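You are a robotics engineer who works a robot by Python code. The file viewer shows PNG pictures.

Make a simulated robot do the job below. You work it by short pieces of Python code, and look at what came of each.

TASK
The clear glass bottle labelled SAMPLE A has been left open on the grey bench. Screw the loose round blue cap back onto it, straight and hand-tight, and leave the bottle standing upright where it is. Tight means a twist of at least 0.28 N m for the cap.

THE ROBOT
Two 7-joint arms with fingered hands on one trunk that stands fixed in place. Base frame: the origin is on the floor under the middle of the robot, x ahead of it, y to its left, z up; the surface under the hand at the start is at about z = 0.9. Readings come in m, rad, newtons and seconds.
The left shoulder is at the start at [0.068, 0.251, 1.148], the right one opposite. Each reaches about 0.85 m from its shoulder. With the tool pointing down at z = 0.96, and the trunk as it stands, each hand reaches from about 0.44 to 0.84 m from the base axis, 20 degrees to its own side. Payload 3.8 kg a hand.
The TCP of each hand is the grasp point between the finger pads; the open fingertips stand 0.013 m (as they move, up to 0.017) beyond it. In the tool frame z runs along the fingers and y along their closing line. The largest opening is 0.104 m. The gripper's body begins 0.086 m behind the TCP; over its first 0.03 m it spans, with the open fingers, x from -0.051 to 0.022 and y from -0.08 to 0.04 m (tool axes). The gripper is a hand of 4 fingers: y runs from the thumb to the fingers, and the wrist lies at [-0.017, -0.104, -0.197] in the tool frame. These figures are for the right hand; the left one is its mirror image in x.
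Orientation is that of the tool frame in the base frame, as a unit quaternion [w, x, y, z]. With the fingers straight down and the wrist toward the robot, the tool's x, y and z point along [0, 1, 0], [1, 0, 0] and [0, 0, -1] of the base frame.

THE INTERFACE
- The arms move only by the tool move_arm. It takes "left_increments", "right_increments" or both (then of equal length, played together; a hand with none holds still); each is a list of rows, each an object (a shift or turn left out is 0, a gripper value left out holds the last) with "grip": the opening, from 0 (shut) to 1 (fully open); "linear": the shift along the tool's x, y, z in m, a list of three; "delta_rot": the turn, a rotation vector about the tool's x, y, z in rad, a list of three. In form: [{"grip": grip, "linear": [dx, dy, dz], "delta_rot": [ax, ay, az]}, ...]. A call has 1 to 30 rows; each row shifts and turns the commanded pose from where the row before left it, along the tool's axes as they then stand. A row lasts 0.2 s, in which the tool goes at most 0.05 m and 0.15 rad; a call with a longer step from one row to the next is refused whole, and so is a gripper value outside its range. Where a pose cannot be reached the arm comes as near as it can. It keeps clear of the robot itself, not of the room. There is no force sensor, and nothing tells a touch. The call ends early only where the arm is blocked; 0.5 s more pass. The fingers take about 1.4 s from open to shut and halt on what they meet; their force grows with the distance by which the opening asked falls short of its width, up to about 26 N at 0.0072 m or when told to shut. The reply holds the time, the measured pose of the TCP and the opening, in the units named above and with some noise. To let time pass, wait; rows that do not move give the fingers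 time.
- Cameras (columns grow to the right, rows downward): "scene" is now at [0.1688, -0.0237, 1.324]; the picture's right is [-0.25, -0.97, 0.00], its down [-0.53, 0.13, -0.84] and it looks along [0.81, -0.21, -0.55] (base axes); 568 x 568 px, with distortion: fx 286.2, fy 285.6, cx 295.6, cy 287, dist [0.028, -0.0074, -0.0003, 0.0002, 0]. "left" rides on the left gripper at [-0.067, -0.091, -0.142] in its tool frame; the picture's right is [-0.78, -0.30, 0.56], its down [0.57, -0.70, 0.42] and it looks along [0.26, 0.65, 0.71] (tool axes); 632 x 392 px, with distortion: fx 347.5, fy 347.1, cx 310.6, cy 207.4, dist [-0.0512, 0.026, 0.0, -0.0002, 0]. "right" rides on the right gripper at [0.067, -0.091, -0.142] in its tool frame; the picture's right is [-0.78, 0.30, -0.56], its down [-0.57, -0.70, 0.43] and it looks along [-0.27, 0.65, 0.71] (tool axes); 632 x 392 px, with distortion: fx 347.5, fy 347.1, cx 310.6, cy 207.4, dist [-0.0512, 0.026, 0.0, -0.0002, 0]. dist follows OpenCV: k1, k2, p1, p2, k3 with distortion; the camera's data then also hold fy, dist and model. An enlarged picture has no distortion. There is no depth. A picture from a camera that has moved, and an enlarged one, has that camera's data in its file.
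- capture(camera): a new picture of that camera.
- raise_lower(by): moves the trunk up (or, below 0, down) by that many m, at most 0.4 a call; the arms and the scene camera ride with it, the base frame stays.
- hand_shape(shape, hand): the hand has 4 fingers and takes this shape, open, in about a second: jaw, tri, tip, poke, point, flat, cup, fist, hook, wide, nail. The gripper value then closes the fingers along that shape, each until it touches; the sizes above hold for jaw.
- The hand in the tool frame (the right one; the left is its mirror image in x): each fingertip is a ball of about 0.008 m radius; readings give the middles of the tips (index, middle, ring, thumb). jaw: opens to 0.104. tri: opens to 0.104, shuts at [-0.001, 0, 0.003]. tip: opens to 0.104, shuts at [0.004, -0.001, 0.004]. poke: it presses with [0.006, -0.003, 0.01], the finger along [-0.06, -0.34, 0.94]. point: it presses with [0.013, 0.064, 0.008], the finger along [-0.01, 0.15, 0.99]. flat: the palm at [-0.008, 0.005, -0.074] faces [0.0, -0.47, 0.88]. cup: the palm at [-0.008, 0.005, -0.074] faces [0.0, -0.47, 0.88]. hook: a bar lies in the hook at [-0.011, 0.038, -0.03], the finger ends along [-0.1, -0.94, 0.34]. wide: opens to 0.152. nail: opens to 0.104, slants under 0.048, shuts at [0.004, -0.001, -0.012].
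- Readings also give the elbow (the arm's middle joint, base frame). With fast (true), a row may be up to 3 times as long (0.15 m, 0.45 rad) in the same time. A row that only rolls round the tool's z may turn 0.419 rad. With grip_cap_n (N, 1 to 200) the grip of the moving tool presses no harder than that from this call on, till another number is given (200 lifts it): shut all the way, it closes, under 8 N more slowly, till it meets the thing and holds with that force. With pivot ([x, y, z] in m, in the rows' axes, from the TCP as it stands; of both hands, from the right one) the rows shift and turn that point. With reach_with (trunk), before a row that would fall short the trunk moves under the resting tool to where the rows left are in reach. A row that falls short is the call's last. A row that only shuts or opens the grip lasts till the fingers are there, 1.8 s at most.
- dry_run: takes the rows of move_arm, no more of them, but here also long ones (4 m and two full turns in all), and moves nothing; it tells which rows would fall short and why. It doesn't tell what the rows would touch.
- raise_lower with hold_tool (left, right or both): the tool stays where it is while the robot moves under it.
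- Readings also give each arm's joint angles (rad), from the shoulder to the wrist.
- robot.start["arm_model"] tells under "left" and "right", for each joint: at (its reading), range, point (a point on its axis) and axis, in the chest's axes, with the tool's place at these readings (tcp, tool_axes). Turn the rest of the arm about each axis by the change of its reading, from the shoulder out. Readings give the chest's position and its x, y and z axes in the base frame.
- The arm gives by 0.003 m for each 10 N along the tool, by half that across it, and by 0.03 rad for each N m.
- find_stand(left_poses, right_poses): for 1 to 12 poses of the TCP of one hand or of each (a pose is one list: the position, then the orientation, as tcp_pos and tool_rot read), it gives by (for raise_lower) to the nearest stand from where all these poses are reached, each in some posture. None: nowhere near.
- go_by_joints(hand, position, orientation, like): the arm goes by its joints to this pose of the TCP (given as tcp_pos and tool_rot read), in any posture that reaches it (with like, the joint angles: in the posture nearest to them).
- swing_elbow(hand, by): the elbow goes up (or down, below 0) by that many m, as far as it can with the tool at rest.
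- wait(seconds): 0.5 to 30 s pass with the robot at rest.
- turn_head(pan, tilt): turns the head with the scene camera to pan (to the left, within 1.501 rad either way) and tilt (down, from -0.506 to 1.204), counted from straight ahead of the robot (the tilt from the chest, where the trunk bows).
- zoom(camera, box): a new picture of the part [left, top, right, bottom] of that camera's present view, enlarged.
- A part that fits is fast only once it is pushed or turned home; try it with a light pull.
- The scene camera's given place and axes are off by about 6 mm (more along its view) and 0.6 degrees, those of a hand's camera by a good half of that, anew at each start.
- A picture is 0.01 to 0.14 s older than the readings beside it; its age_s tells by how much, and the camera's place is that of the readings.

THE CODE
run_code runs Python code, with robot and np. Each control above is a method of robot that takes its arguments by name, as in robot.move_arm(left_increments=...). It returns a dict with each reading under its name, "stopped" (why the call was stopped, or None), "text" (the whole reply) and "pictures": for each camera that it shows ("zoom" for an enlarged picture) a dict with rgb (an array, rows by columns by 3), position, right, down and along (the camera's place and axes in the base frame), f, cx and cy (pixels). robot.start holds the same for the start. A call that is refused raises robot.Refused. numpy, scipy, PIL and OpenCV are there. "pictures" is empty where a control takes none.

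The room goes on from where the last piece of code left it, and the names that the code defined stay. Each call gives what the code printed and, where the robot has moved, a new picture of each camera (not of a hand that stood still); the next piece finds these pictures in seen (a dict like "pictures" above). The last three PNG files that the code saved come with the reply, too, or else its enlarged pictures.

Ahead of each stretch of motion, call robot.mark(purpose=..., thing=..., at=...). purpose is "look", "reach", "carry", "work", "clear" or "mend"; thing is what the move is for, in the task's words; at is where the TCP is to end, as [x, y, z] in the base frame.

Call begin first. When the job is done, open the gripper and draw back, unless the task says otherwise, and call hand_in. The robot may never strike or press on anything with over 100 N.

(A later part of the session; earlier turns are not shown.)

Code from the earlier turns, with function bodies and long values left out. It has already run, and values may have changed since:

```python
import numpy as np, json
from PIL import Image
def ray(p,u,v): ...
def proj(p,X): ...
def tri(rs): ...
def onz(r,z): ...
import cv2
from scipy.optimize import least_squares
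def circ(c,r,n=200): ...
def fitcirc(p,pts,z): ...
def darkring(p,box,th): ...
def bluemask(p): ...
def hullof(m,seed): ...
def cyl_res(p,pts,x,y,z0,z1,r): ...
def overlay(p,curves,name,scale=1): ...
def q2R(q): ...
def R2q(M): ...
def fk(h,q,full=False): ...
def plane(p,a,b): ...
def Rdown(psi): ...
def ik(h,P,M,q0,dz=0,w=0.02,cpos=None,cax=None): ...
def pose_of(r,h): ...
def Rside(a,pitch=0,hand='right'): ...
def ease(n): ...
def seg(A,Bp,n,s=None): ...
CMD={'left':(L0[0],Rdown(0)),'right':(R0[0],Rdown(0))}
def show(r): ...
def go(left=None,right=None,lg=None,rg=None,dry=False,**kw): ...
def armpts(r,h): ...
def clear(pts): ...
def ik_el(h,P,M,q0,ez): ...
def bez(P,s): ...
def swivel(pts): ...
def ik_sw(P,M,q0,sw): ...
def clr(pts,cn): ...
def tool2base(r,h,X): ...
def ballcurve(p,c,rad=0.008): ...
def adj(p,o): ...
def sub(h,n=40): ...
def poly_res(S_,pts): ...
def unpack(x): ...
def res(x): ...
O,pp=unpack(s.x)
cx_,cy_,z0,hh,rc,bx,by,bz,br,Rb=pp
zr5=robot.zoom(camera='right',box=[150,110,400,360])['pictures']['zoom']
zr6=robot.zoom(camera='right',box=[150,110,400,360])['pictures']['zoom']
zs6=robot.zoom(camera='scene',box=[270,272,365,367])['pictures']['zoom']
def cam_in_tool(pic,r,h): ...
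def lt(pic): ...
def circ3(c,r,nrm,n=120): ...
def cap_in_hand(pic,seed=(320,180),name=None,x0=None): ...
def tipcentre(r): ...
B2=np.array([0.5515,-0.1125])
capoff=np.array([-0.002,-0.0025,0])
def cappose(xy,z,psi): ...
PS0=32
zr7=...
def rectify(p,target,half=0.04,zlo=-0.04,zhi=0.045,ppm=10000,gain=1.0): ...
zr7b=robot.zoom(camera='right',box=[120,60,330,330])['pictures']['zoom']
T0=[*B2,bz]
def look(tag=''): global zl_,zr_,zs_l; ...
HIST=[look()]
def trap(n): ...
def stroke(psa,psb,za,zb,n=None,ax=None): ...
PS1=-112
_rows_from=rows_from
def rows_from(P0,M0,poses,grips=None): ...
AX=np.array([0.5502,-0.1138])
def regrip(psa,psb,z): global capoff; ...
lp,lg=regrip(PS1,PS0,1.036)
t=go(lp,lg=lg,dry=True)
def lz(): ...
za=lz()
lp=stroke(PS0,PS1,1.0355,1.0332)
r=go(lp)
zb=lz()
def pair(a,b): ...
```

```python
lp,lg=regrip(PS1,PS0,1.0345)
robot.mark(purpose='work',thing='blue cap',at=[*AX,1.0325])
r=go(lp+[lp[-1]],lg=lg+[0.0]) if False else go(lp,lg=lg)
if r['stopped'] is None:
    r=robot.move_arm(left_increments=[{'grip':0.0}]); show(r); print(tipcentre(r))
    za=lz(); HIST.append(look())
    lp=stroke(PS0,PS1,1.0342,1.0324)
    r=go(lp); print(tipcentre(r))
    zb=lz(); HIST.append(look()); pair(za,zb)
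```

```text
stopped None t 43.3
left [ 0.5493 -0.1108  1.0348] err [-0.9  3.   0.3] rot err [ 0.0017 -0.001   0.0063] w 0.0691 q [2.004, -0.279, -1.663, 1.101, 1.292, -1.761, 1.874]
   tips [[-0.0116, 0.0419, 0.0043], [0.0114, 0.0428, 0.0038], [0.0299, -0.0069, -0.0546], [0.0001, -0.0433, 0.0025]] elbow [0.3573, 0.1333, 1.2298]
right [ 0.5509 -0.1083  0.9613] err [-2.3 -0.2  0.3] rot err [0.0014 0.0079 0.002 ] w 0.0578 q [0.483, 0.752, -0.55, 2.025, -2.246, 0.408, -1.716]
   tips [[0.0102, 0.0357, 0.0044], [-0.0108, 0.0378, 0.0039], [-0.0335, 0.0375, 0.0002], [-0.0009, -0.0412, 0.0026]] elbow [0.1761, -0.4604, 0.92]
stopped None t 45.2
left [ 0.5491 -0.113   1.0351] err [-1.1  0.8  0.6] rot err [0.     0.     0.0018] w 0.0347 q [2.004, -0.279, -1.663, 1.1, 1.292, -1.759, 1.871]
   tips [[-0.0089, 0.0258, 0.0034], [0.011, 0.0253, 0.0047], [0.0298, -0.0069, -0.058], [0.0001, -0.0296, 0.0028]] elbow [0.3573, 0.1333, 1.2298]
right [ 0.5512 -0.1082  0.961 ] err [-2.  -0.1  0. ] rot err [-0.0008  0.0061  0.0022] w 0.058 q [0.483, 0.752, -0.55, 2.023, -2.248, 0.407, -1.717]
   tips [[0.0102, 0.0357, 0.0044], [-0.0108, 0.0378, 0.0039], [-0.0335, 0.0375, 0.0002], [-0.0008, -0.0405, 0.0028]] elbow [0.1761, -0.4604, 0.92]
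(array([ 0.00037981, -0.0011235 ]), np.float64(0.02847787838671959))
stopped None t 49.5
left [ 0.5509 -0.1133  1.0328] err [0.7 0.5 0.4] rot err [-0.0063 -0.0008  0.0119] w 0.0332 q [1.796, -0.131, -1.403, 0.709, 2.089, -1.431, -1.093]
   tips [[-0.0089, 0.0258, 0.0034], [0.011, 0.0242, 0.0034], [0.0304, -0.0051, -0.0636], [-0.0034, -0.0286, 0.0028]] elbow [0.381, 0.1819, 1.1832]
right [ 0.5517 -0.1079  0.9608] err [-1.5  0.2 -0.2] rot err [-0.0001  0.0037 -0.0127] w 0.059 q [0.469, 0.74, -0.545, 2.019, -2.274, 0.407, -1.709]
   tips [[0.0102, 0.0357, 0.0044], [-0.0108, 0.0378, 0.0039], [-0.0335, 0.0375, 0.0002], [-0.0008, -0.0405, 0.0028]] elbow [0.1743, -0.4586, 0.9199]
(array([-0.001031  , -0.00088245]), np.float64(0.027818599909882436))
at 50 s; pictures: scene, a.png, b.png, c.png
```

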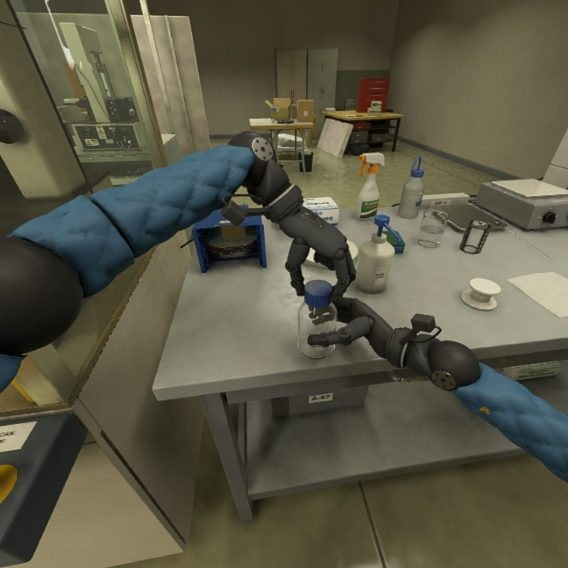

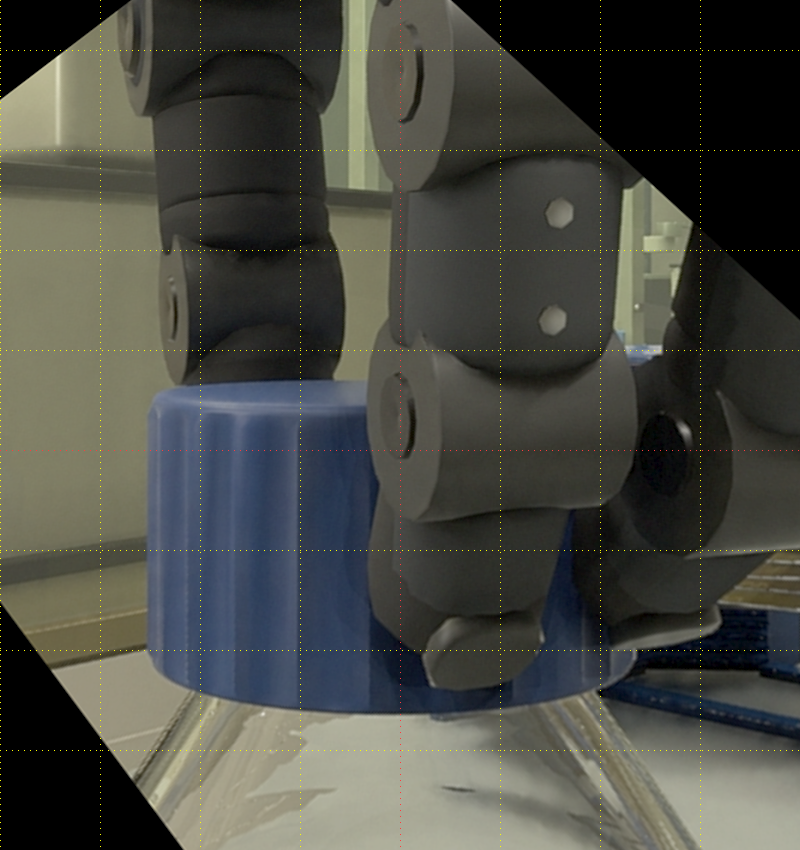

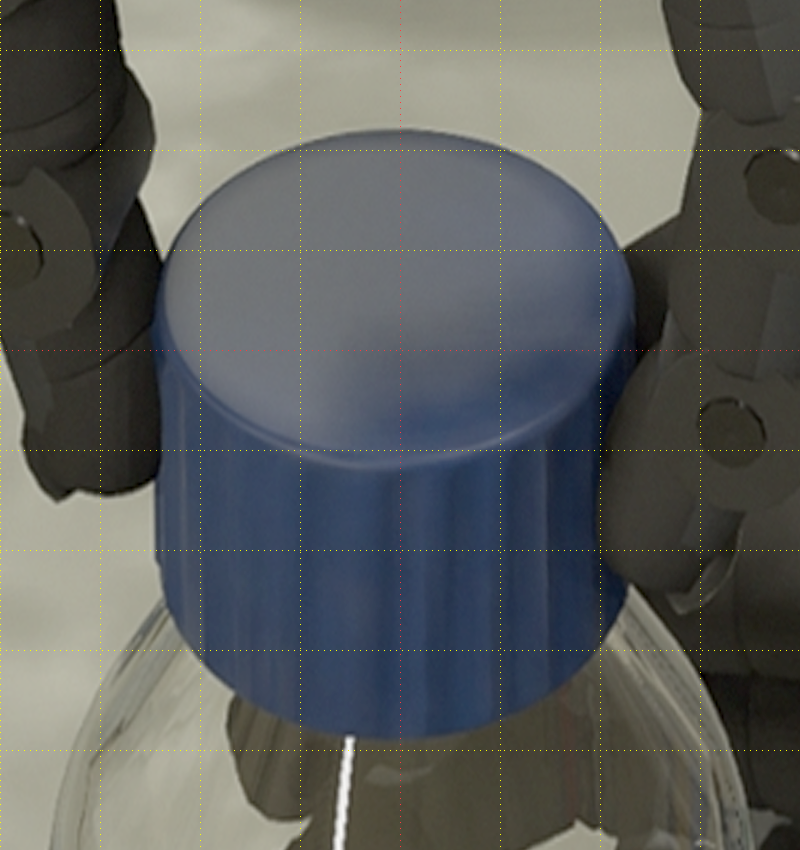

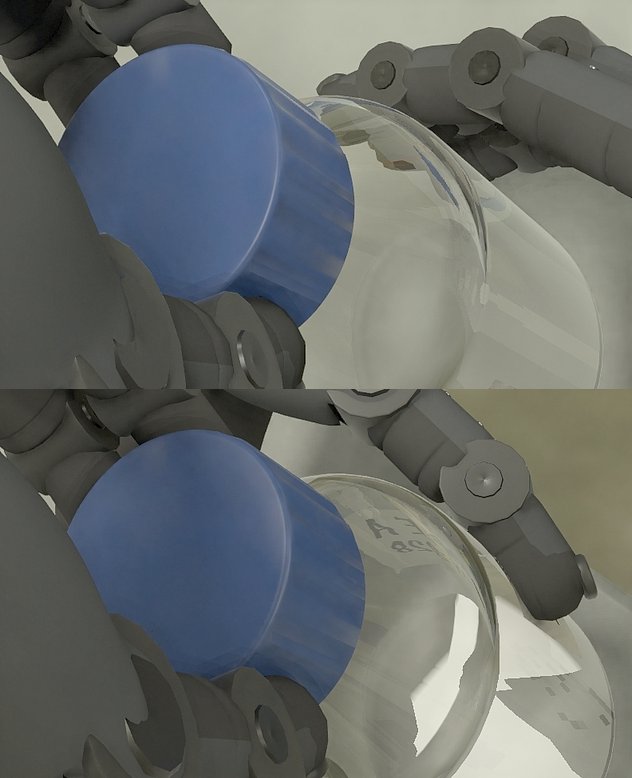

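```python
def head(p): 
    return np.degrees(np.arctan2(p['along'][1],p['along'][0]))
for nme,p in [('zr5',zr5),('zr6',zr6),('zr7',zr7),('zr7b',zr7b),('now',zr_)]: print(nme,p['position'],p['along'],round(head(p),3))
def tm(a,b,box):
    l,t,r_,b_=box; A=cv2.cvtColor(a,cv2.COLOR_RGB2GRAY);Bm=cv2.cvtColor(b,cv2.COLOR_RGB2GRAY)
    m=cv2.matchTemplate(Bm,A[t:b_,l:r_],cv2.TM_CCOEFF_NORMED); _,v,_,(x,y)=cv2.minMaxLoc(m); return x-l,y-t,round(v,2)
def capbottom(im):
    a=im.astype(int); m=(a[...,2]-a[...,0])>22; col=m[:,330:345]; 
    return np.mean([np.nonzero(c[:745])[0].max() for c in col.T])
for i,(a,b) in enumerate(HIST):
    print(i,'bg',tm(HIST[0][0],a,(45,130,120,230)),'bottle',tm(HIST[0][0],a,(400,775,520,815)),'cap bottom',capbottom(a))
zs9=robot.zoom(camera='scene',box=[270,272,365,367])['pictures']['zoom']
Image.fromarray(np.concatenate([zs6['rgb'],zs9['rgb']],1)).save('a.png')
Image.fromarray(np.concatenate([h[0][330:850:,100:700] for h in HIST[-2:]],1)).save('b.png')
```

```text
zr5 [ 0.4414 -0.2188  1.0497] [ 0.7503  0.5345 -0.3891] 35.465
zr6 [ 0.4409 -0.2179  1.0506] [ 0.7485  0.5357 -0.3909] 35.591
zr7 [ 0.4398 -0.2186  1.0498] [ 0.7488  0.5358 -0.3899] 35.585
zr7b [ 0.4398 -0.2186  1.0498] [ 0.7488  0.5358 -0.3899] 35.585
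now [ 0.4384 -0.2161  1.0504] [ 0.7573  0.5258 -0.3873] 34.773
0 bg (0, 0, 1.0) bottle (0, 0, 1.0) cap bottom 641.4666666666667
1 bg (-15, 3, 0.9) bottle (1, 9, 0.92) cap bottom 666.7333333333333
2 bg (0, 0, 0.79) bottle (0, 6, 0.95) cap bottom 679.8666666666667
Traceback (most recent call last):
  File "code34", line 12, in <module>
    print(i,'bg',tm(HIST[0][0],a,(45,130,120,230)),'bottle',tm(HIST[0][0],a,(400,775,520,815)),'cap bottom',capbottom(a))
                                                                                                            ~~~~~~~~~^^^
  File "code34", line 10, in capbottom
    return np.mean([np.nonzero(c[:745])[0].max() for c in col.T])
                    ~~~~~~~~~~~~~~~~~~~~~~~~~~^^
ValueError: zero-size array to reduction operation maximum which has no identity
at 50 s; pictures: none, as the robot has not moved
```

```python
def capbottom(im):
    a=im.astype(int); m=(a[...,2]-a[...,0])>22; out=[]
    for x in range(360,395):
        nz=np.nonzero(m[560:745,x])[0]
        if len(nz): out.append(560+nz.max())
    return np.median(out) if out else None
for i,(a,b) in enumerate(HIST):
    print(i,'bg',tm(HIST[0][0],a,(45,130,120,230)),'bottle',tm(HIST[0][0],a,(400,775,520,815)),'cap bottom',capbottom(a))
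zs9=robot.zoom(camera='scene',box=[270,272,365,367])['pictures']['zoom']
Image.fromarray(np.concatenate([zs6['rgb'],zs9['rgb']],1)).save('a.png')
Image.fromarray(np.concatenate([h[0][330:850:,100:700] for h in HIST[-2:]],1)).save('b.png')
```

```text
0 bg (0, 0, 1.0) bottle (0, 0, 1.0) cap bottom 646.0
1 bg (-15, 3, 0.9) bottle (1, 9, 0.92) cap bottom 670.0
2 bg (0, 0, 0.79) bottle (0, 6, 0.95) cap bottom 681.0
3 bg (558, 500, 0.74) bottle (0, 6, 0.92) cap bottom 681.0
4 bg (0, 0, 0.81) bottle (7, 5, 0.86) cap bottom 692.0
5 bg (-14, 6, 0.73) bottle (1, 4, 0.93) cap bottom 696.0
6 bg (-26, -5, 0.78) bottle (-20, 1, 0.92) cap bottom 710.0
at 50 s; pictures: a.png, b.png
```

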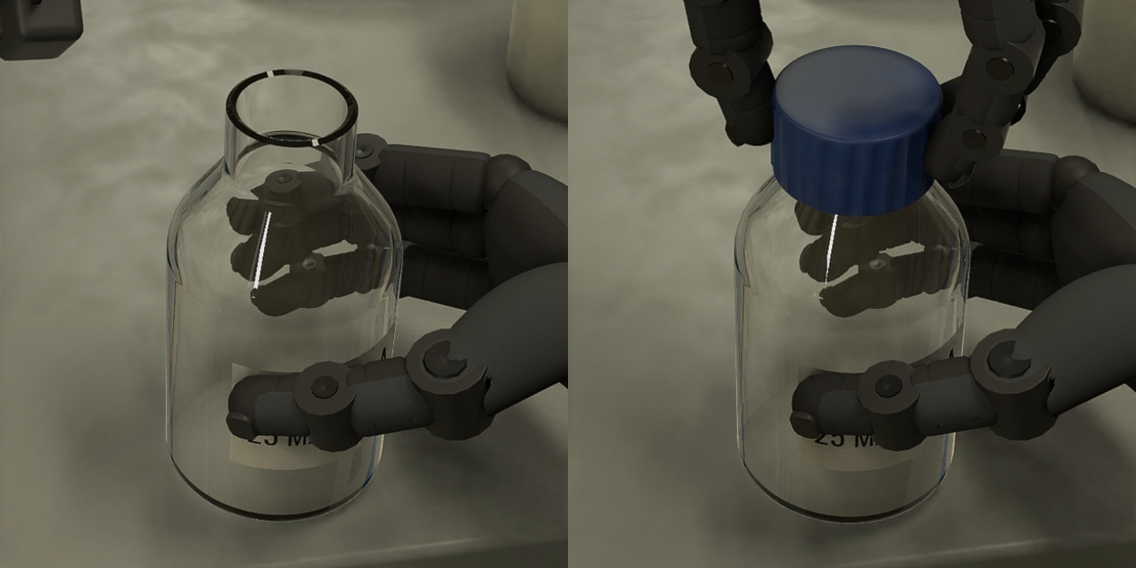

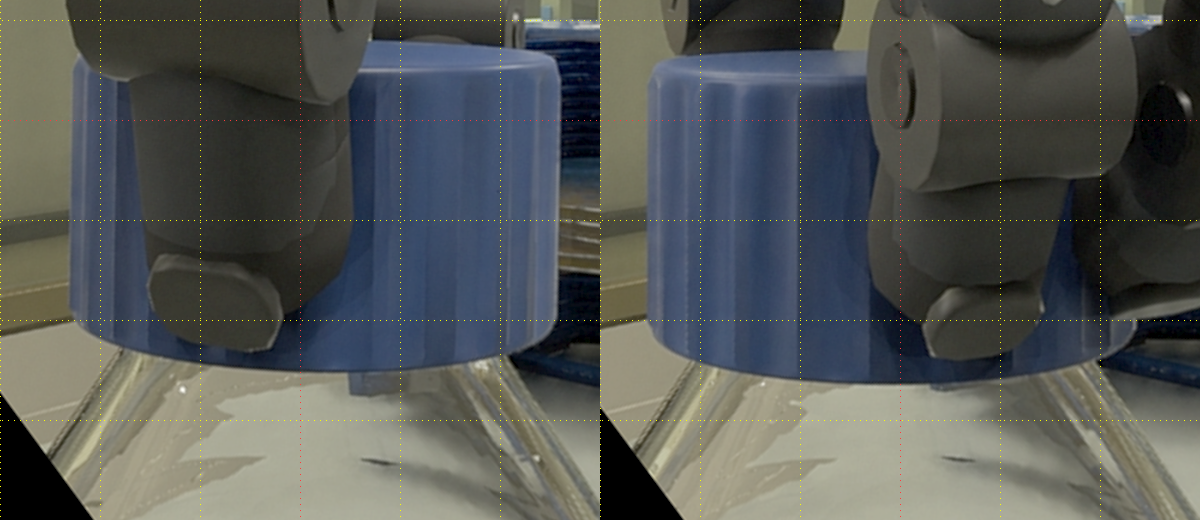

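```python
PSa=-62
v=np.array([0.12,0.22,0.25,0.2,0.1]); v*=np.radians(PSa-PS1)/v.sum()
lp=[CMD['left']]+[cappose(AX,1.033,p) for p in PS1+np.degrees(np.cumsum(v))]
robot.mark(purpose='work',thing='blue cap',at=[*AX,1.0325])
r=go(lp,lg=[0.66]+[None]*5)
def snap():
    return dict(r=robot.zoom(camera='right',box=[120,80,290,260])['pictures']['zoom'],
                bg=robot.zoom(camera='right',box=[20,0,260,150])['pictures']['zoom'],
                s=robot.zoom(camera='scene',box=[270,272,365,367])['pictures']['zoom'],l=lz())
SN=[snap()]
if r['stopped'] is None:
    r=robot.move_arm(left_increments=[{'grip':0.0}]); show(r); print(tipcentre(r))
    SN.append(snap())
    lp=[cappose(AX,1.0327,p) for p in [-65,-71,-77,-83,-87]]
    r=go(lp); print(tipcentre(r))
    SN.append(snap())
def sheet(SN):
    ims=[]
    for s_ in SN:
        q=dict(s_['r']); q.update({k:SN[0]['r'][k] for k in ['position','right','down','along']})
        ims.append(rectify(adj(q,O['r']),T0,half=0.03,zlo=-0.04,zhi=0.012,gain=1.6)[0])
    Image.fromarray(np.concatenate(ims,1)).save('a.png')
    Image.fromarray((255*(np.concatenate([s_['s']['rgb'] for s_ in SN],1)/255.)**(1/1.4)).astype(np.uint8)).save('b.png')
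    for s_ in SN: print('right cam heading',round(head(s_['r']),3),'bg shift',tm(SN[0]['bg']['rgb'],s_['bg']['rgb'],(380,20,520,120)),s_['bg']['f'])
sheet(SN); pair(SN[-2]['l'],SN[-1]['l'])
```

```text
stopped None t 52.2
left [ 0.5484 -0.114   1.0341] err [-1.8 -0.2  1.1] rot err [-0.0019 -0.0005  0.0042] w 0.0705 q [1.962, 0.115, -1.669, 1.354, 1.724, -0.922, 0.185]
   tips [[-0.011, 0.0418, 0.0032], [0.0108, 0.0415, 0.0043], [0.0288, -0.0066, -0.0533], [-0.0006, -0.0435, 0.0033]] elbow [0.3817, 0.26, 1.2269]
right [ 0.5513 -0.1082  0.9611] err [-1.9 -0.1  0.1] rot err [0.0014 0.0079 0.002 ] w 0.0582 q [0.483, 0.756, -0.559, 2.016, -2.243, 0.396, -1.719]
   tips [[0.0102, 0.0357, 0.0044], [-0.0108, 0.0378, 0.0039], [-0.0335, 0.0375, 0.0002], [0.001, -0.0399, 0.0027]] elbow [0.1755, -0.46, 0.9236]
stopped None t 54.3
left [ 0.549  -0.1136  1.0329] err [-1.2  0.2 -0.1] rot err [-0.0024  0.0015  0.0022] w 0.0366 q [1.96, 0.115, -1.669, 1.353, 1.724, -0.922, 0.182]
   tips [[-0.0089, 0.026, 0.0041], [0.0112, 0.0252, 0.0043], [0.0298, -0.0068, -0.0588], [0.0001, -0.0291, 0.0029]] elbow [0.3854, 0.2599, 1.226]
right [ 0.5511 -0.108   0.9612] err [-2.1  0.1  0.2] rot err [-0.0008  0.0061  0.0022] w 0.0583 q [0.483, 0.756, -0.557, 2.018, -2.244, 0.398, -1.719]
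   tips [[0.0102, 0.0357, 0.0044], [-0.0108, 0.0378, 0.0039], [-0.0335, 0.0375, 0.0002], [0.001, -0.0399, 0.0027]] elbow [0.1755, -0.46, 0.9236]
(array([ 9.86490171e-05, -8.15193445e-04]), np.float64(0.02828480658678033))
stopped None t 55.8
left [ 0.551  -0.113   1.0345] err [0.8 0.8 1.8] rot err [-0.0021  0.0019  0.0137] w 0.0337 q [1.831, 0.056, -1.506, 1.119, 1.944, -1.105, -0.485]
   tips [[-0.0091, 0.0267, 0.0042], [0.0108, 0.0247, 0.0045], [0.0306, -0.0049, -0.0638], [-0.0051, -0.028, 0.0039]] elbow [0.3869, 0.2383, 1.1927]
right [ 0.5517 -0.1087  0.9614] err [-1.5 -0.6  0.4] rot err [-0.0015  0.0006 -0.0155] w 0.0593 q [0.461, 0.737, -0.538, 2.021, -2.283, 0.407, -1.705]
   tips [[0.0107, 0.035, 0.0042], [-0.0111, 0.0354, 0.0032], [-0.0335, 0.0375, 0.0002], [-0.0003, -0.0413, 0.0025]] elbow [0.174, -0.4567, 0.9226]
(array([-0.00175899, -0.00025943]), np.float64(0.027941035240068225))
right cam heading 35.422 bg shift (0, 0, 1.0) 871.9
right cam heading 35.361 bg shift (-380, 9, 0.58) 871.9
right cam heading 34.568 bg shift (-54, 238, 0.5) 871.9
at 56 s; pictures: scene, left, a.png, b.png, c.png
```

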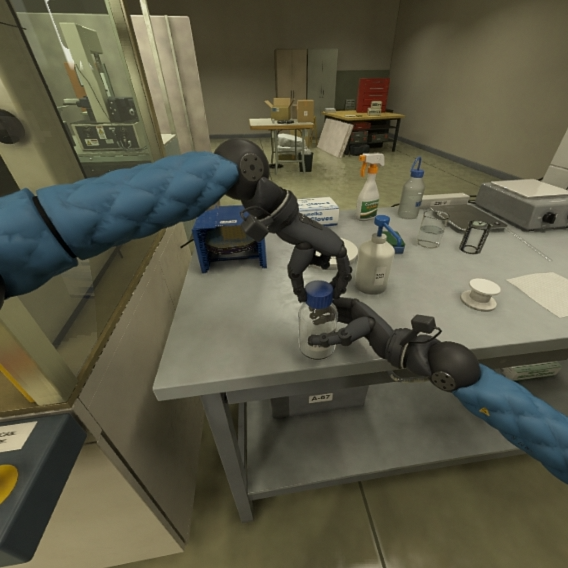

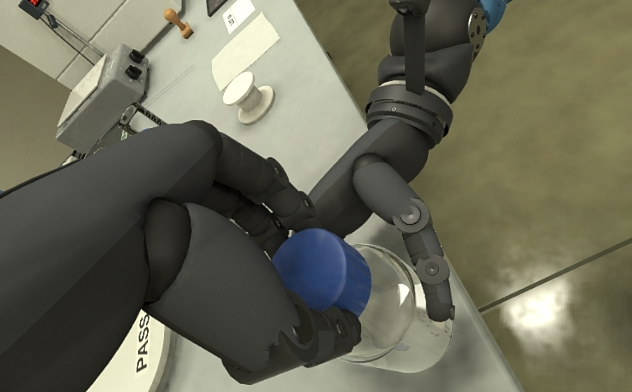

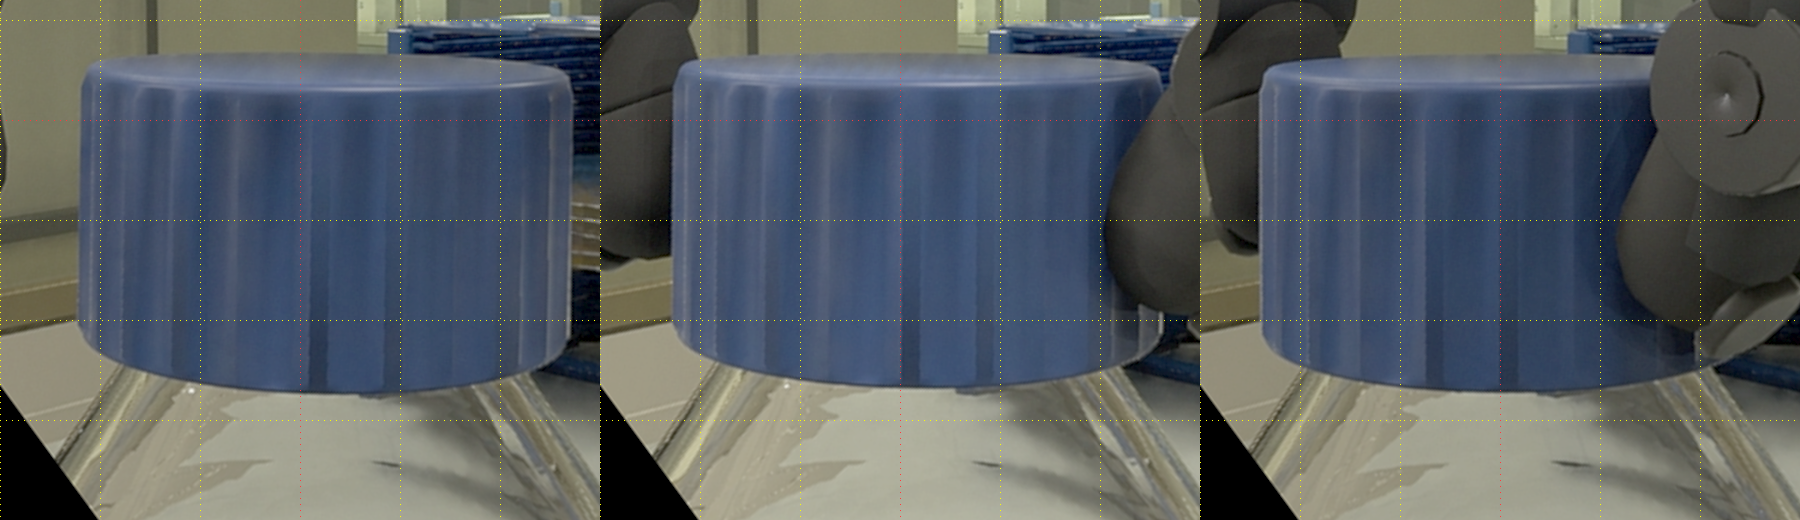

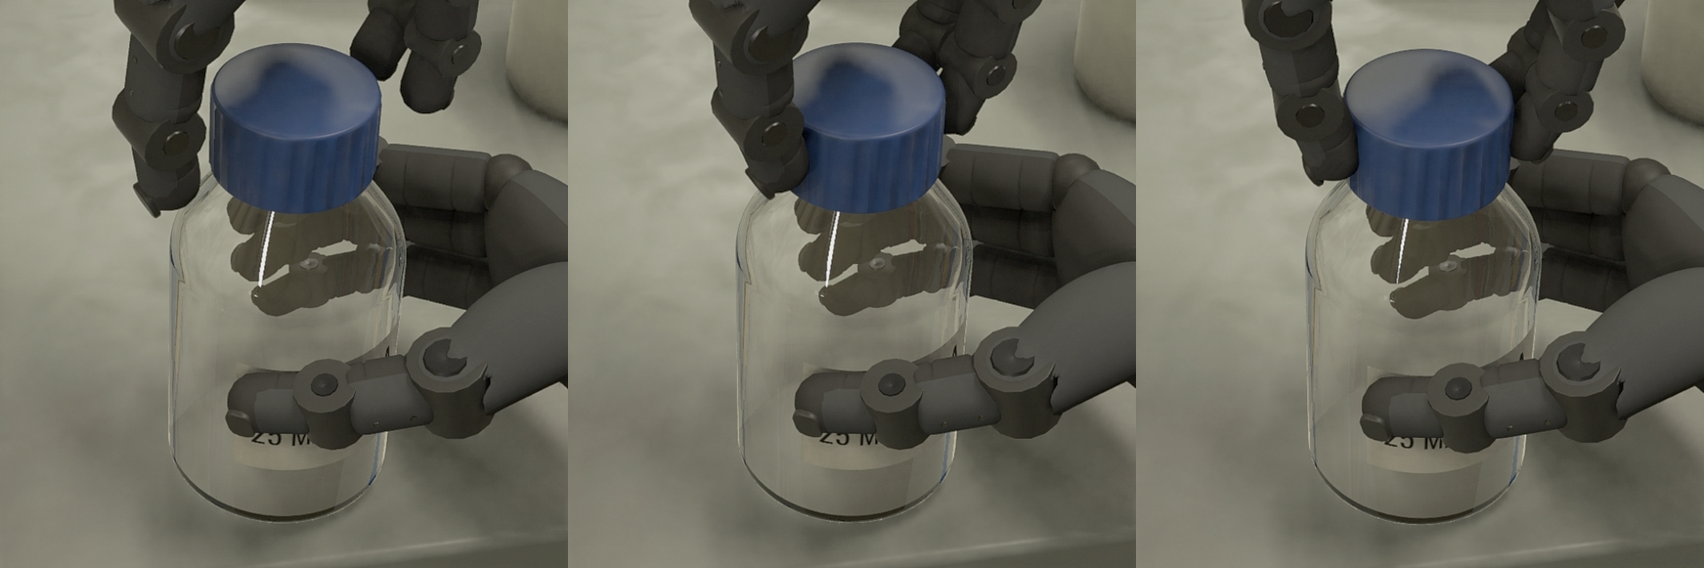

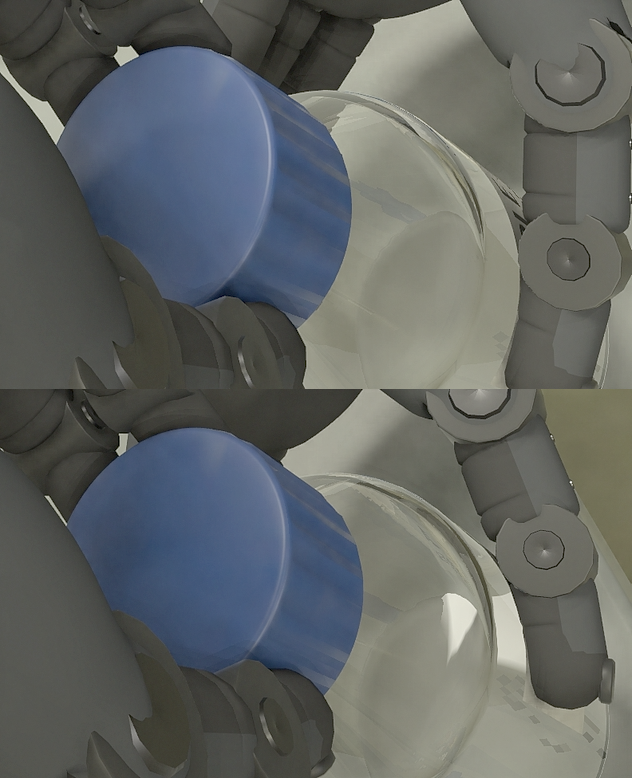

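```python
lp=[cappose(AX,1.0326,p) for p in [-90,-95,-100,-104,-107]]
r=go(lp); print(tipcentre(r))
SN.append(snap())
sheet(SN[1:]); pair(SN[-2]['l'],SN[-1]['l'])
```

```text
stopped None t 57.3
left [ 0.5471 -0.1176  1.0345] err [-3.1 -3.8  1.9] rot err [-0.0305  0.0126  0.0056] w 0.0331 q [1.775, -0.08, -1.384, 0.819, 2.056, -1.356, -0.972]
   tips [[-0.0084, 0.0258, 0.0039], [0.0104, 0.0261, 0.004], [0.0306, -0.0049, -0.0638], [0.0064, -0.028, 0.0017]] elbow [0.3856, 0.1934, 1.1769]
right [ 0.5517 -0.1038  0.9624] err [-1.5  4.3  1.4] rot err [ 0.0031  0.0051 -0.0058] w 0.0503 q [0.471, 0.733, -0.55, 2.016, -2.271, 0.403, -1.712]
   tips [[0.0098, 0.0311, 0.0037], [-0.0113, 0.0317, 0.0028], [-0.0329, 0.0357, -0.0005], [0.0005, -0.0296, 0.0034]] elbow [0.175, -0.4552, 0.9195]
(array([ 0.00142102, -0.00043399]), np.float64(0.028012049324061813))
right cam heading 35.361 bg shift (0, 0, 1.0) 871.9
right cam heading 34.568 bg shift (-316, 260, 0.36) 871.9
right cam heading 35.233 bg shift (-115, 268, 0.48) 871.9
at 57 s; pictures: scene, right, left, a.png, b.png, c.png
```

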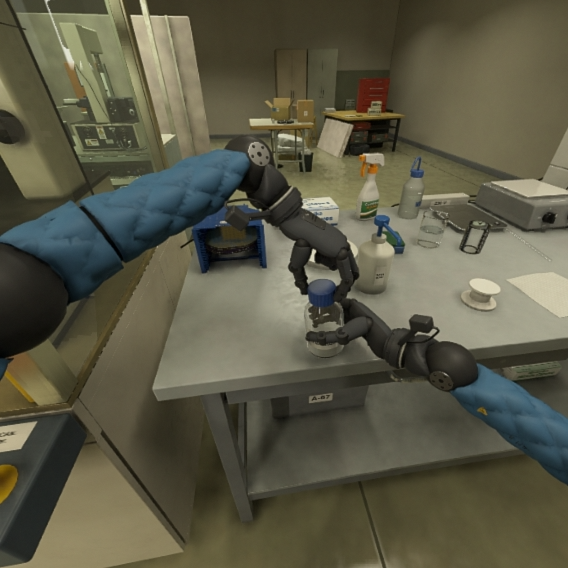

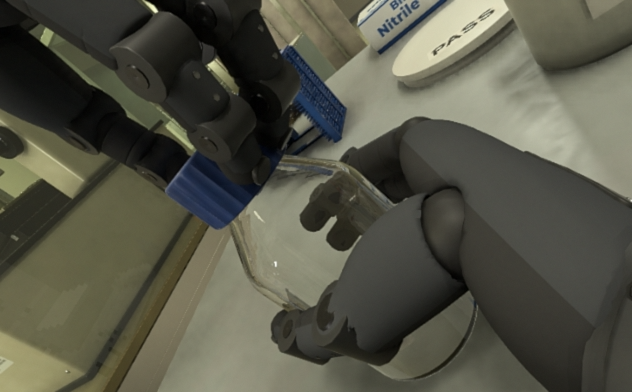

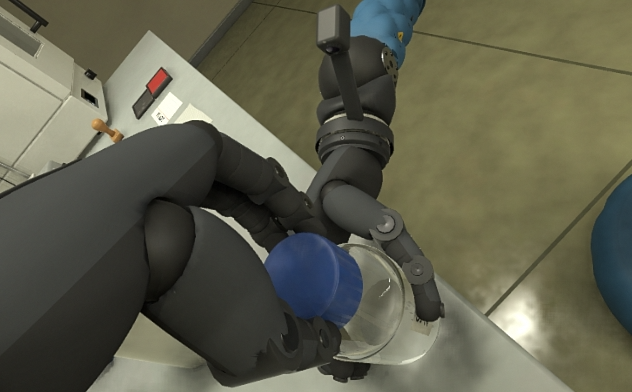

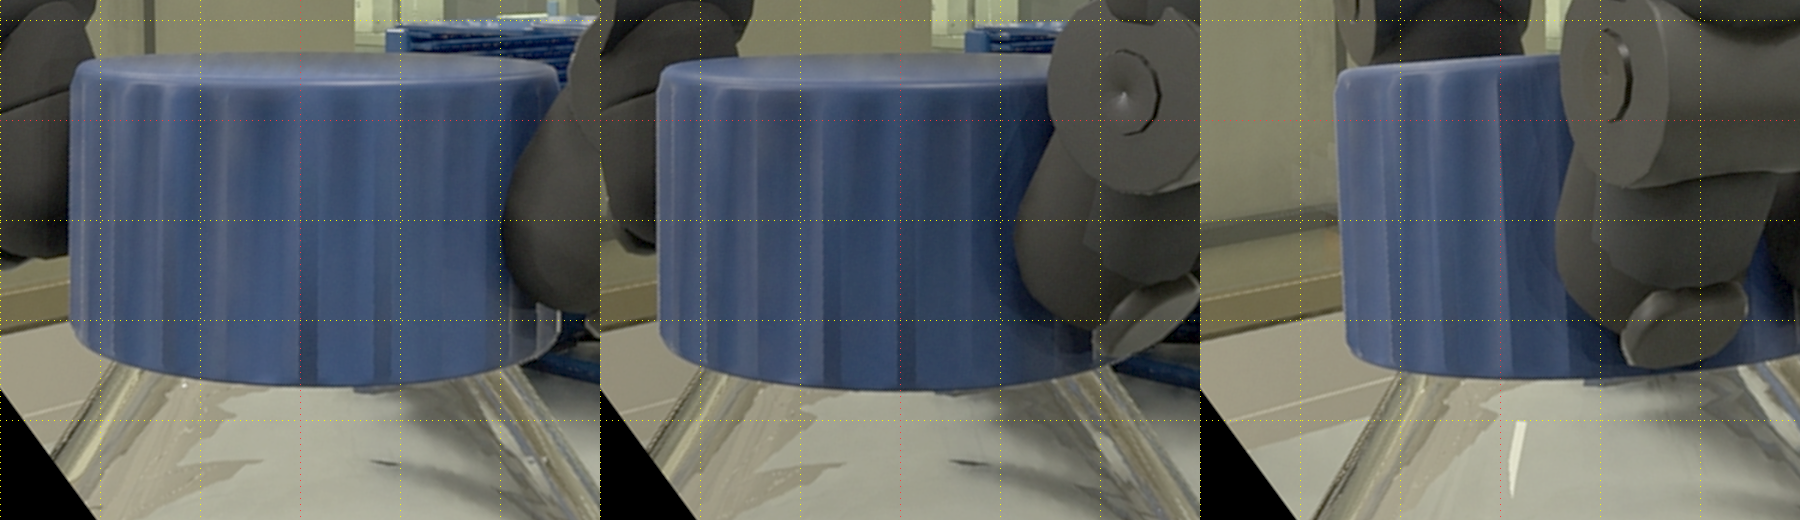

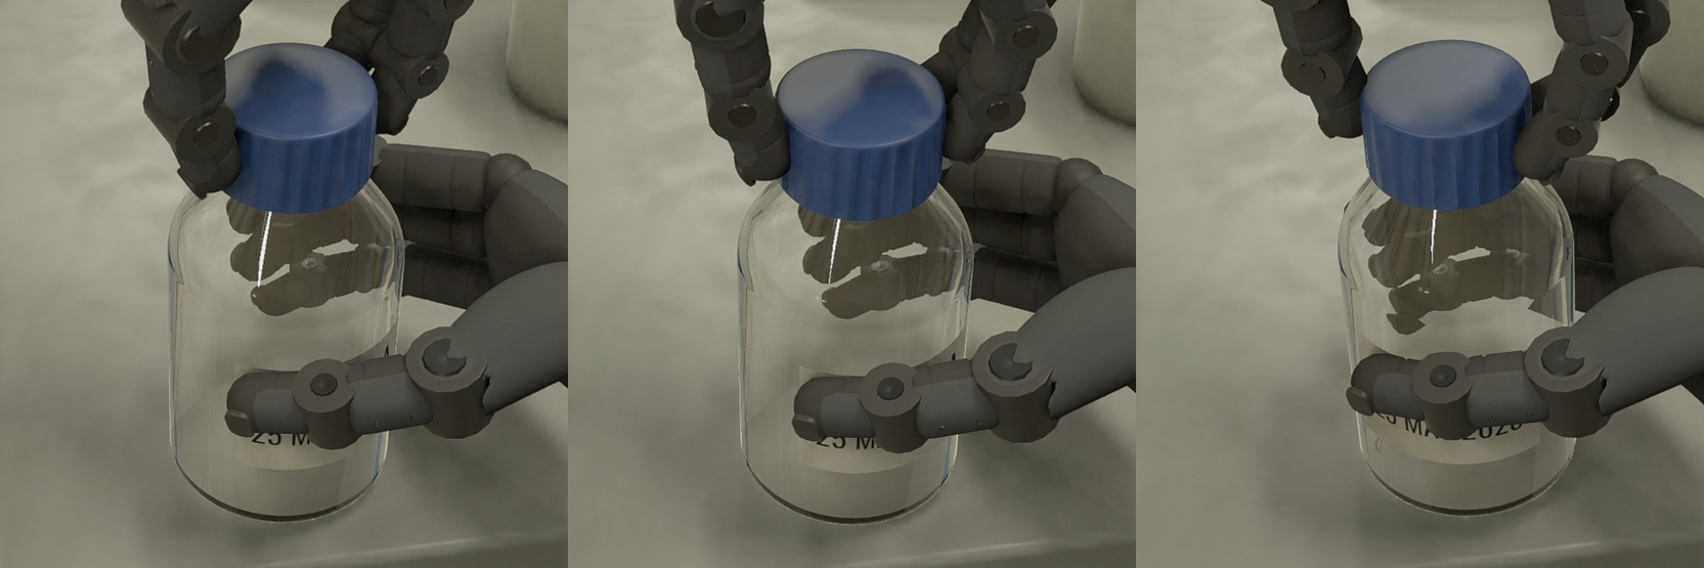

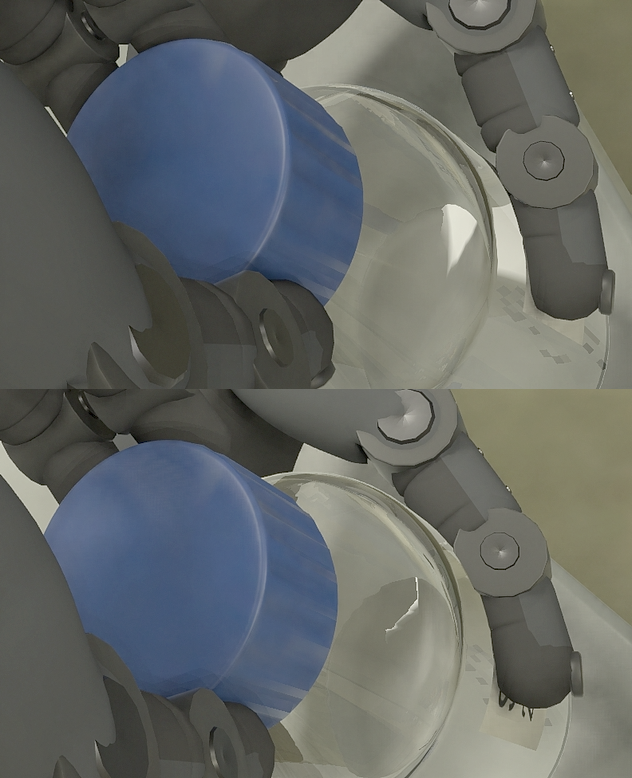

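```python
robot.mark(purpose='mend',thing='bottle SAMPLE A',at=CMD['right'][0].tolist())
r=robot.move_arm(right_increments=[{'grip':1.0}]); show(r); print(tipcentre(r))
SN.append(snap())
zrb=robot.zoom(camera='right',box=[140,90,490,392])['pictures']['zoom']
im,_,_=rectify(adj(zrb,O['r']),T0,half=0.06,zlo=-0.15,zhi=0.02,ppm=5000,gain=1.4); Image.fromarray(im).save('a.png')
im,_,_=rectify(adj(SN[-1]['s'],O['s']),T0,half=0.06,zlo=-0.17,zhi=0.03,ppm=5000,gain=1.4); Image.fromarray(im).save('b.png')
```

```text
stopped None t 59.6
left [ 0.5494 -0.1133  1.0326] err [-0.8  0.5  0. ] rot err [-0.0059  0.0009  0.0056] w 0.0331 q [1.782, -0.086, -1.393, 0.805, 2.046, -1.372, -0.976]
   tips [[-0.0084, 0.0258, 0.0039], [0.0105, 0.0245, 0.0049], [0.0306, -0.0049, -0.0638], [-0.0007, -0.0289, 0.0029]] elbow [0.3839, 0.1911, 1.1803]
right [ 0.5508 -0.105   0.9615] err [-2.4  3.1  0.5] rot err [0.0022 0.0069 0.0029] w 0.0963 q [0.482, 0.75, -0.559, 2.014, -2.248, 0.396, -1.719]
   tips [[0.0115, 0.0549, 0.0039], [-0.0104, 0.0597, 0.0036], [-0.035, 0.0601, 0.0004], [0.0001, -0.0594, 0.001]] elbow [0.1756, -0.4579, 0.9249]
(array([-0.00074971, -0.00101504]), np.float64(0.027885002605286077))
at 61 s; pictures: scene, right, left, a.png, b.png
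```

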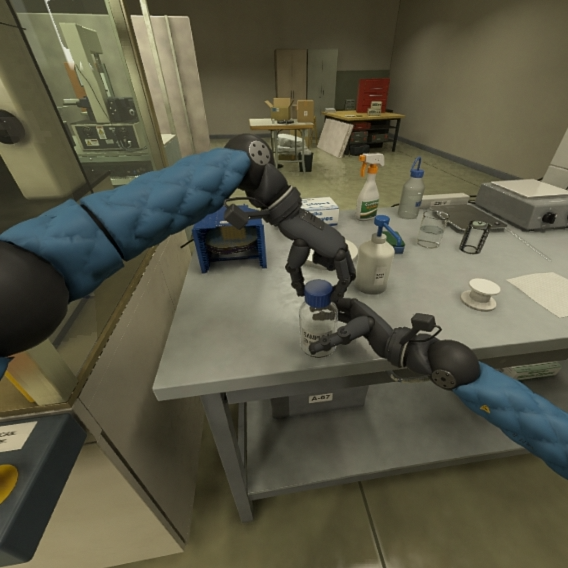

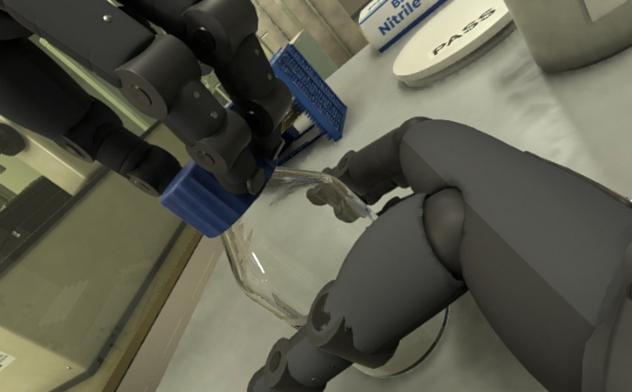

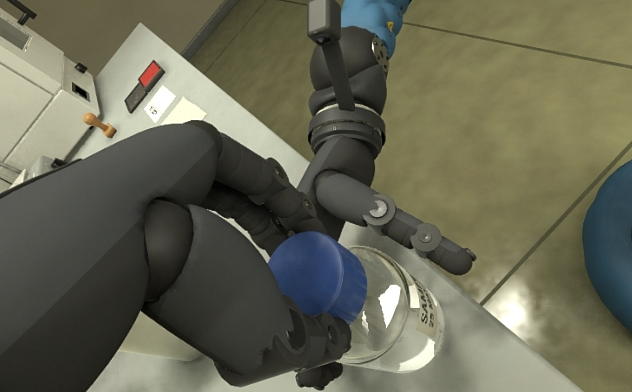

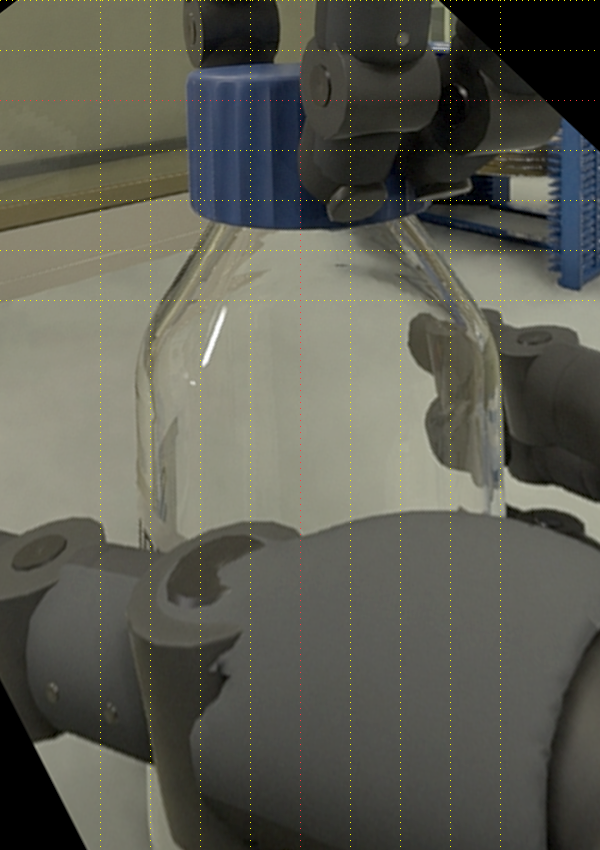

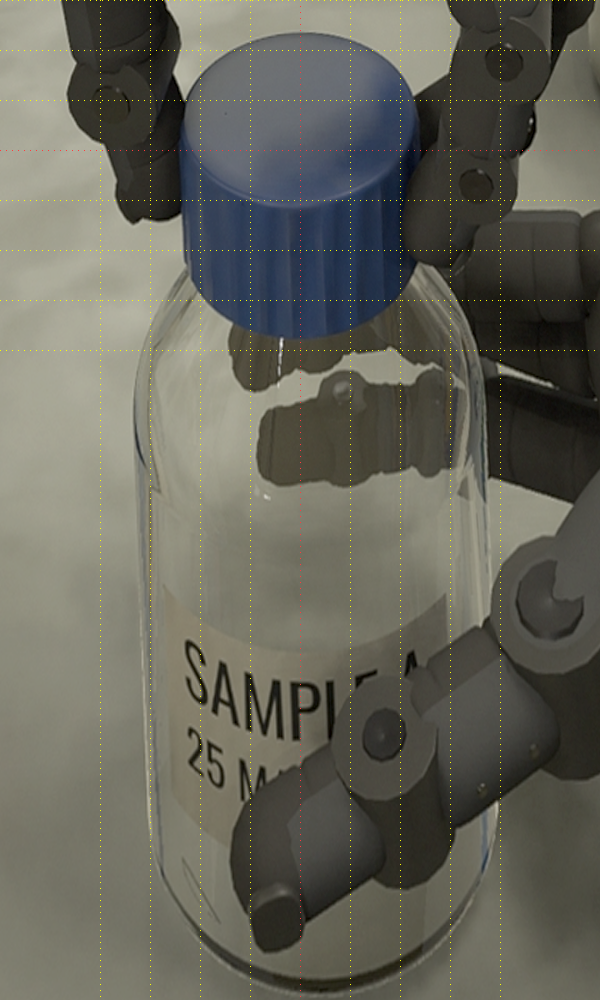

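```python
def unwrap(p,c0,c1,rad,za,zb,ppd=8,n=120,gain=1.6):
    d=p['position'][:2]-np.array(c0[:2]); a0=np.arctan2(d[1],d[0])
    A=np.radians(np.arange(-75,75,1/ppd))+a0; Zs=np.linspace(za,zb,n)
    c0=np.array(c0);c1=np.array(c1); ax=(c1-c0)/np.linalg.norm(c1-c0)
    e1=np.cross([0,1,0],ax);e1/=np.linalg.norm(e1);e2=np.cross(ax,e1)
    X=c0+Zs[:,None,None]*ax+rad*(np.cos(A)[None,:,None]*e1+np.sin(A)[None,:,None]*e2)
    uv=proj(p,X.reshape(-1,3)).reshape(n,len(A),2).astype(np.float32)
    im=cv2.remap(p['rgb'],uv[...,0],uv[...,1],cv2.INTER_CUBIC); im=(255*(im/255.)**(1/gain)).astype(np.uint8)
    im[::5,::15*ppd]=(255,255,0); return im
def fit_axis(p,basepts):
    q=adj(p,O['s']); h=hullof(bluemask(p),(290,175)).astype(float); H=cv2.convexHull(h.astype(np.float32))
    h=h[[abs(cv2.pointPolygonTest(H,(float(u),float(v)),True))<1.0 for u,v in h]]
    f=lambda x: poly_res(np.r_[proj(q,circ([*x,1.0135],0.024)),proj(q,circ([*x,1.039],0.0232))],sub(h,80))
    c=least_squares(f,B2,x_scale=0.003,loss='cauchy').x
    b=least_squares(lambda x:poly_res(proj(q,circ([*x,z0+0.002],Rb)),np.array(basepts,float)),B2,x_scale=0.003).x
    return q,np.r_[b,z0],np.r_[c,1.026]
Image.fromarray(np.concatenate([SN[2]['s']['rgb'],SN[4]['s']['rgb']],1)).resize((1704,852),Image.BICUBIC).save('b.png')
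```

```text
at 61 s; pictures: b.png
```

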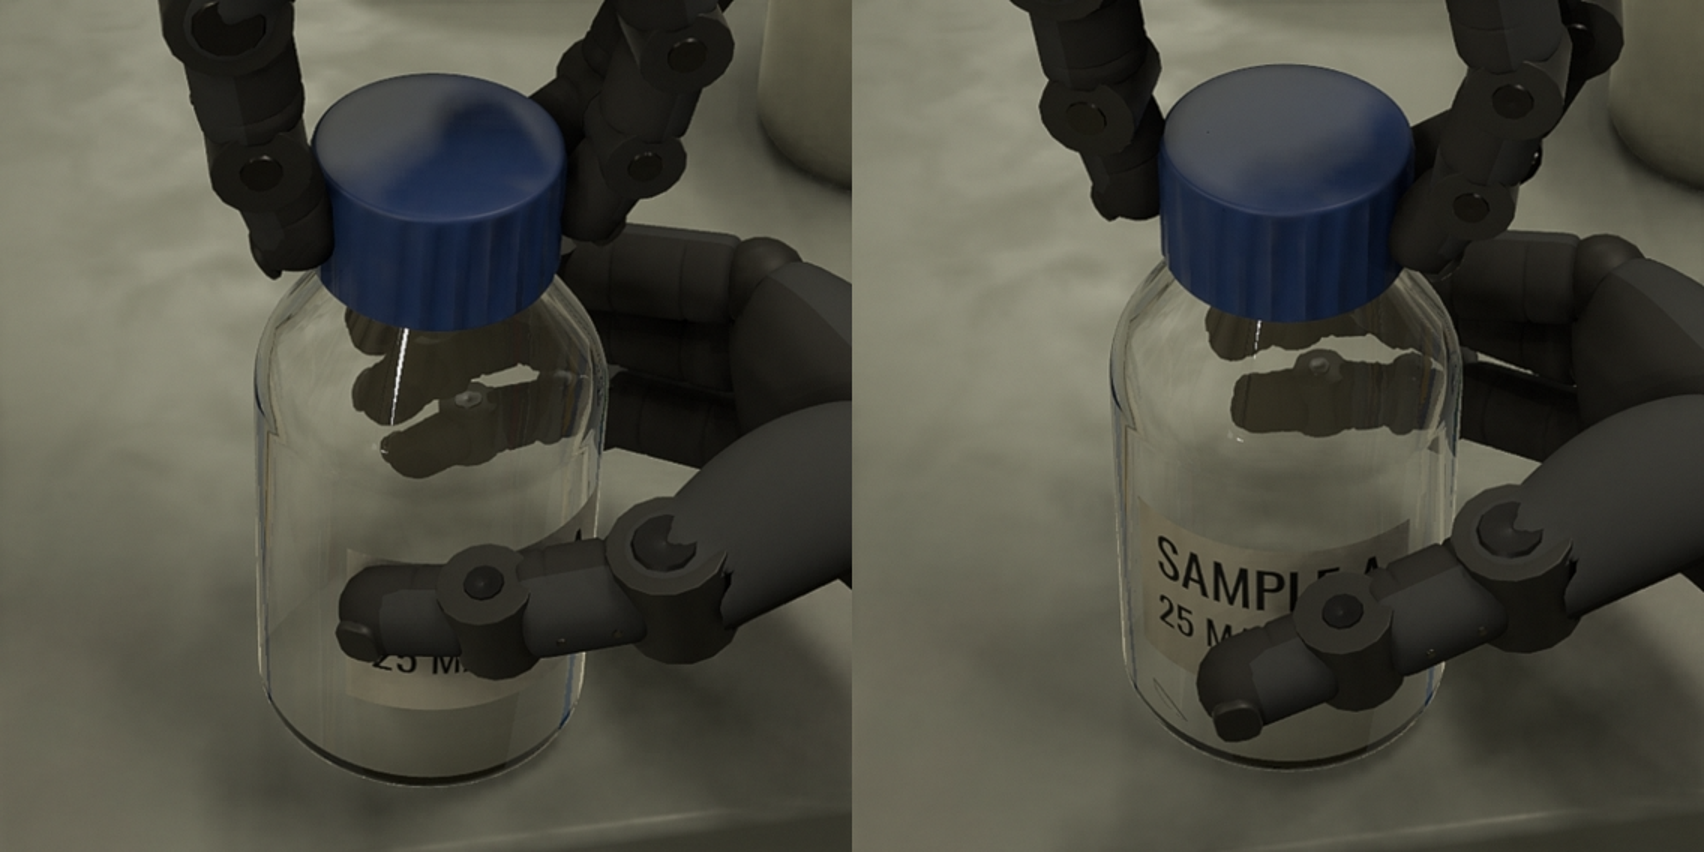

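```python
bp2=np.array([[428,787],[330,765],[268,705],[520,764],[578,705]])/1.5
bp4=(np.array([[1293,770],[1200,752],[1133,697],[1380,748],[1438,692]])-[852,0])/1.5
rows=[]
for s_,bp in [(SN[2],bp2),(SN[4],bp4)]:
    q,b_,c_=fit_axis(s_['s'],bp); print(b_,c_)
    capim=unwrap(q,b_,c_,0.0237,0.135,0.115,gain=1).astype(float)
    capim=np.clip((capim-np.median(capim,axis=(0,1)))*6+110,0,255).astype(np.uint8)
    rows+= [capim,unwrap(q,b_,c_,0.035,0.06,0.02,n=200)]
Image.fromarray(np.concatenate([rows[0],rows[2],rows[1],rows[3]],0)).save('a.png')
```

```text
[ 0.54895273 -0.11379891  0.90062309] [ 0.5521211 -0.1128526  1.026    ]
[ 0.55283803 -0.11686454  0.90062309] [ 0.55476461 -0.11295801  1.026     ]
at 61 s; pictures: a.png
```

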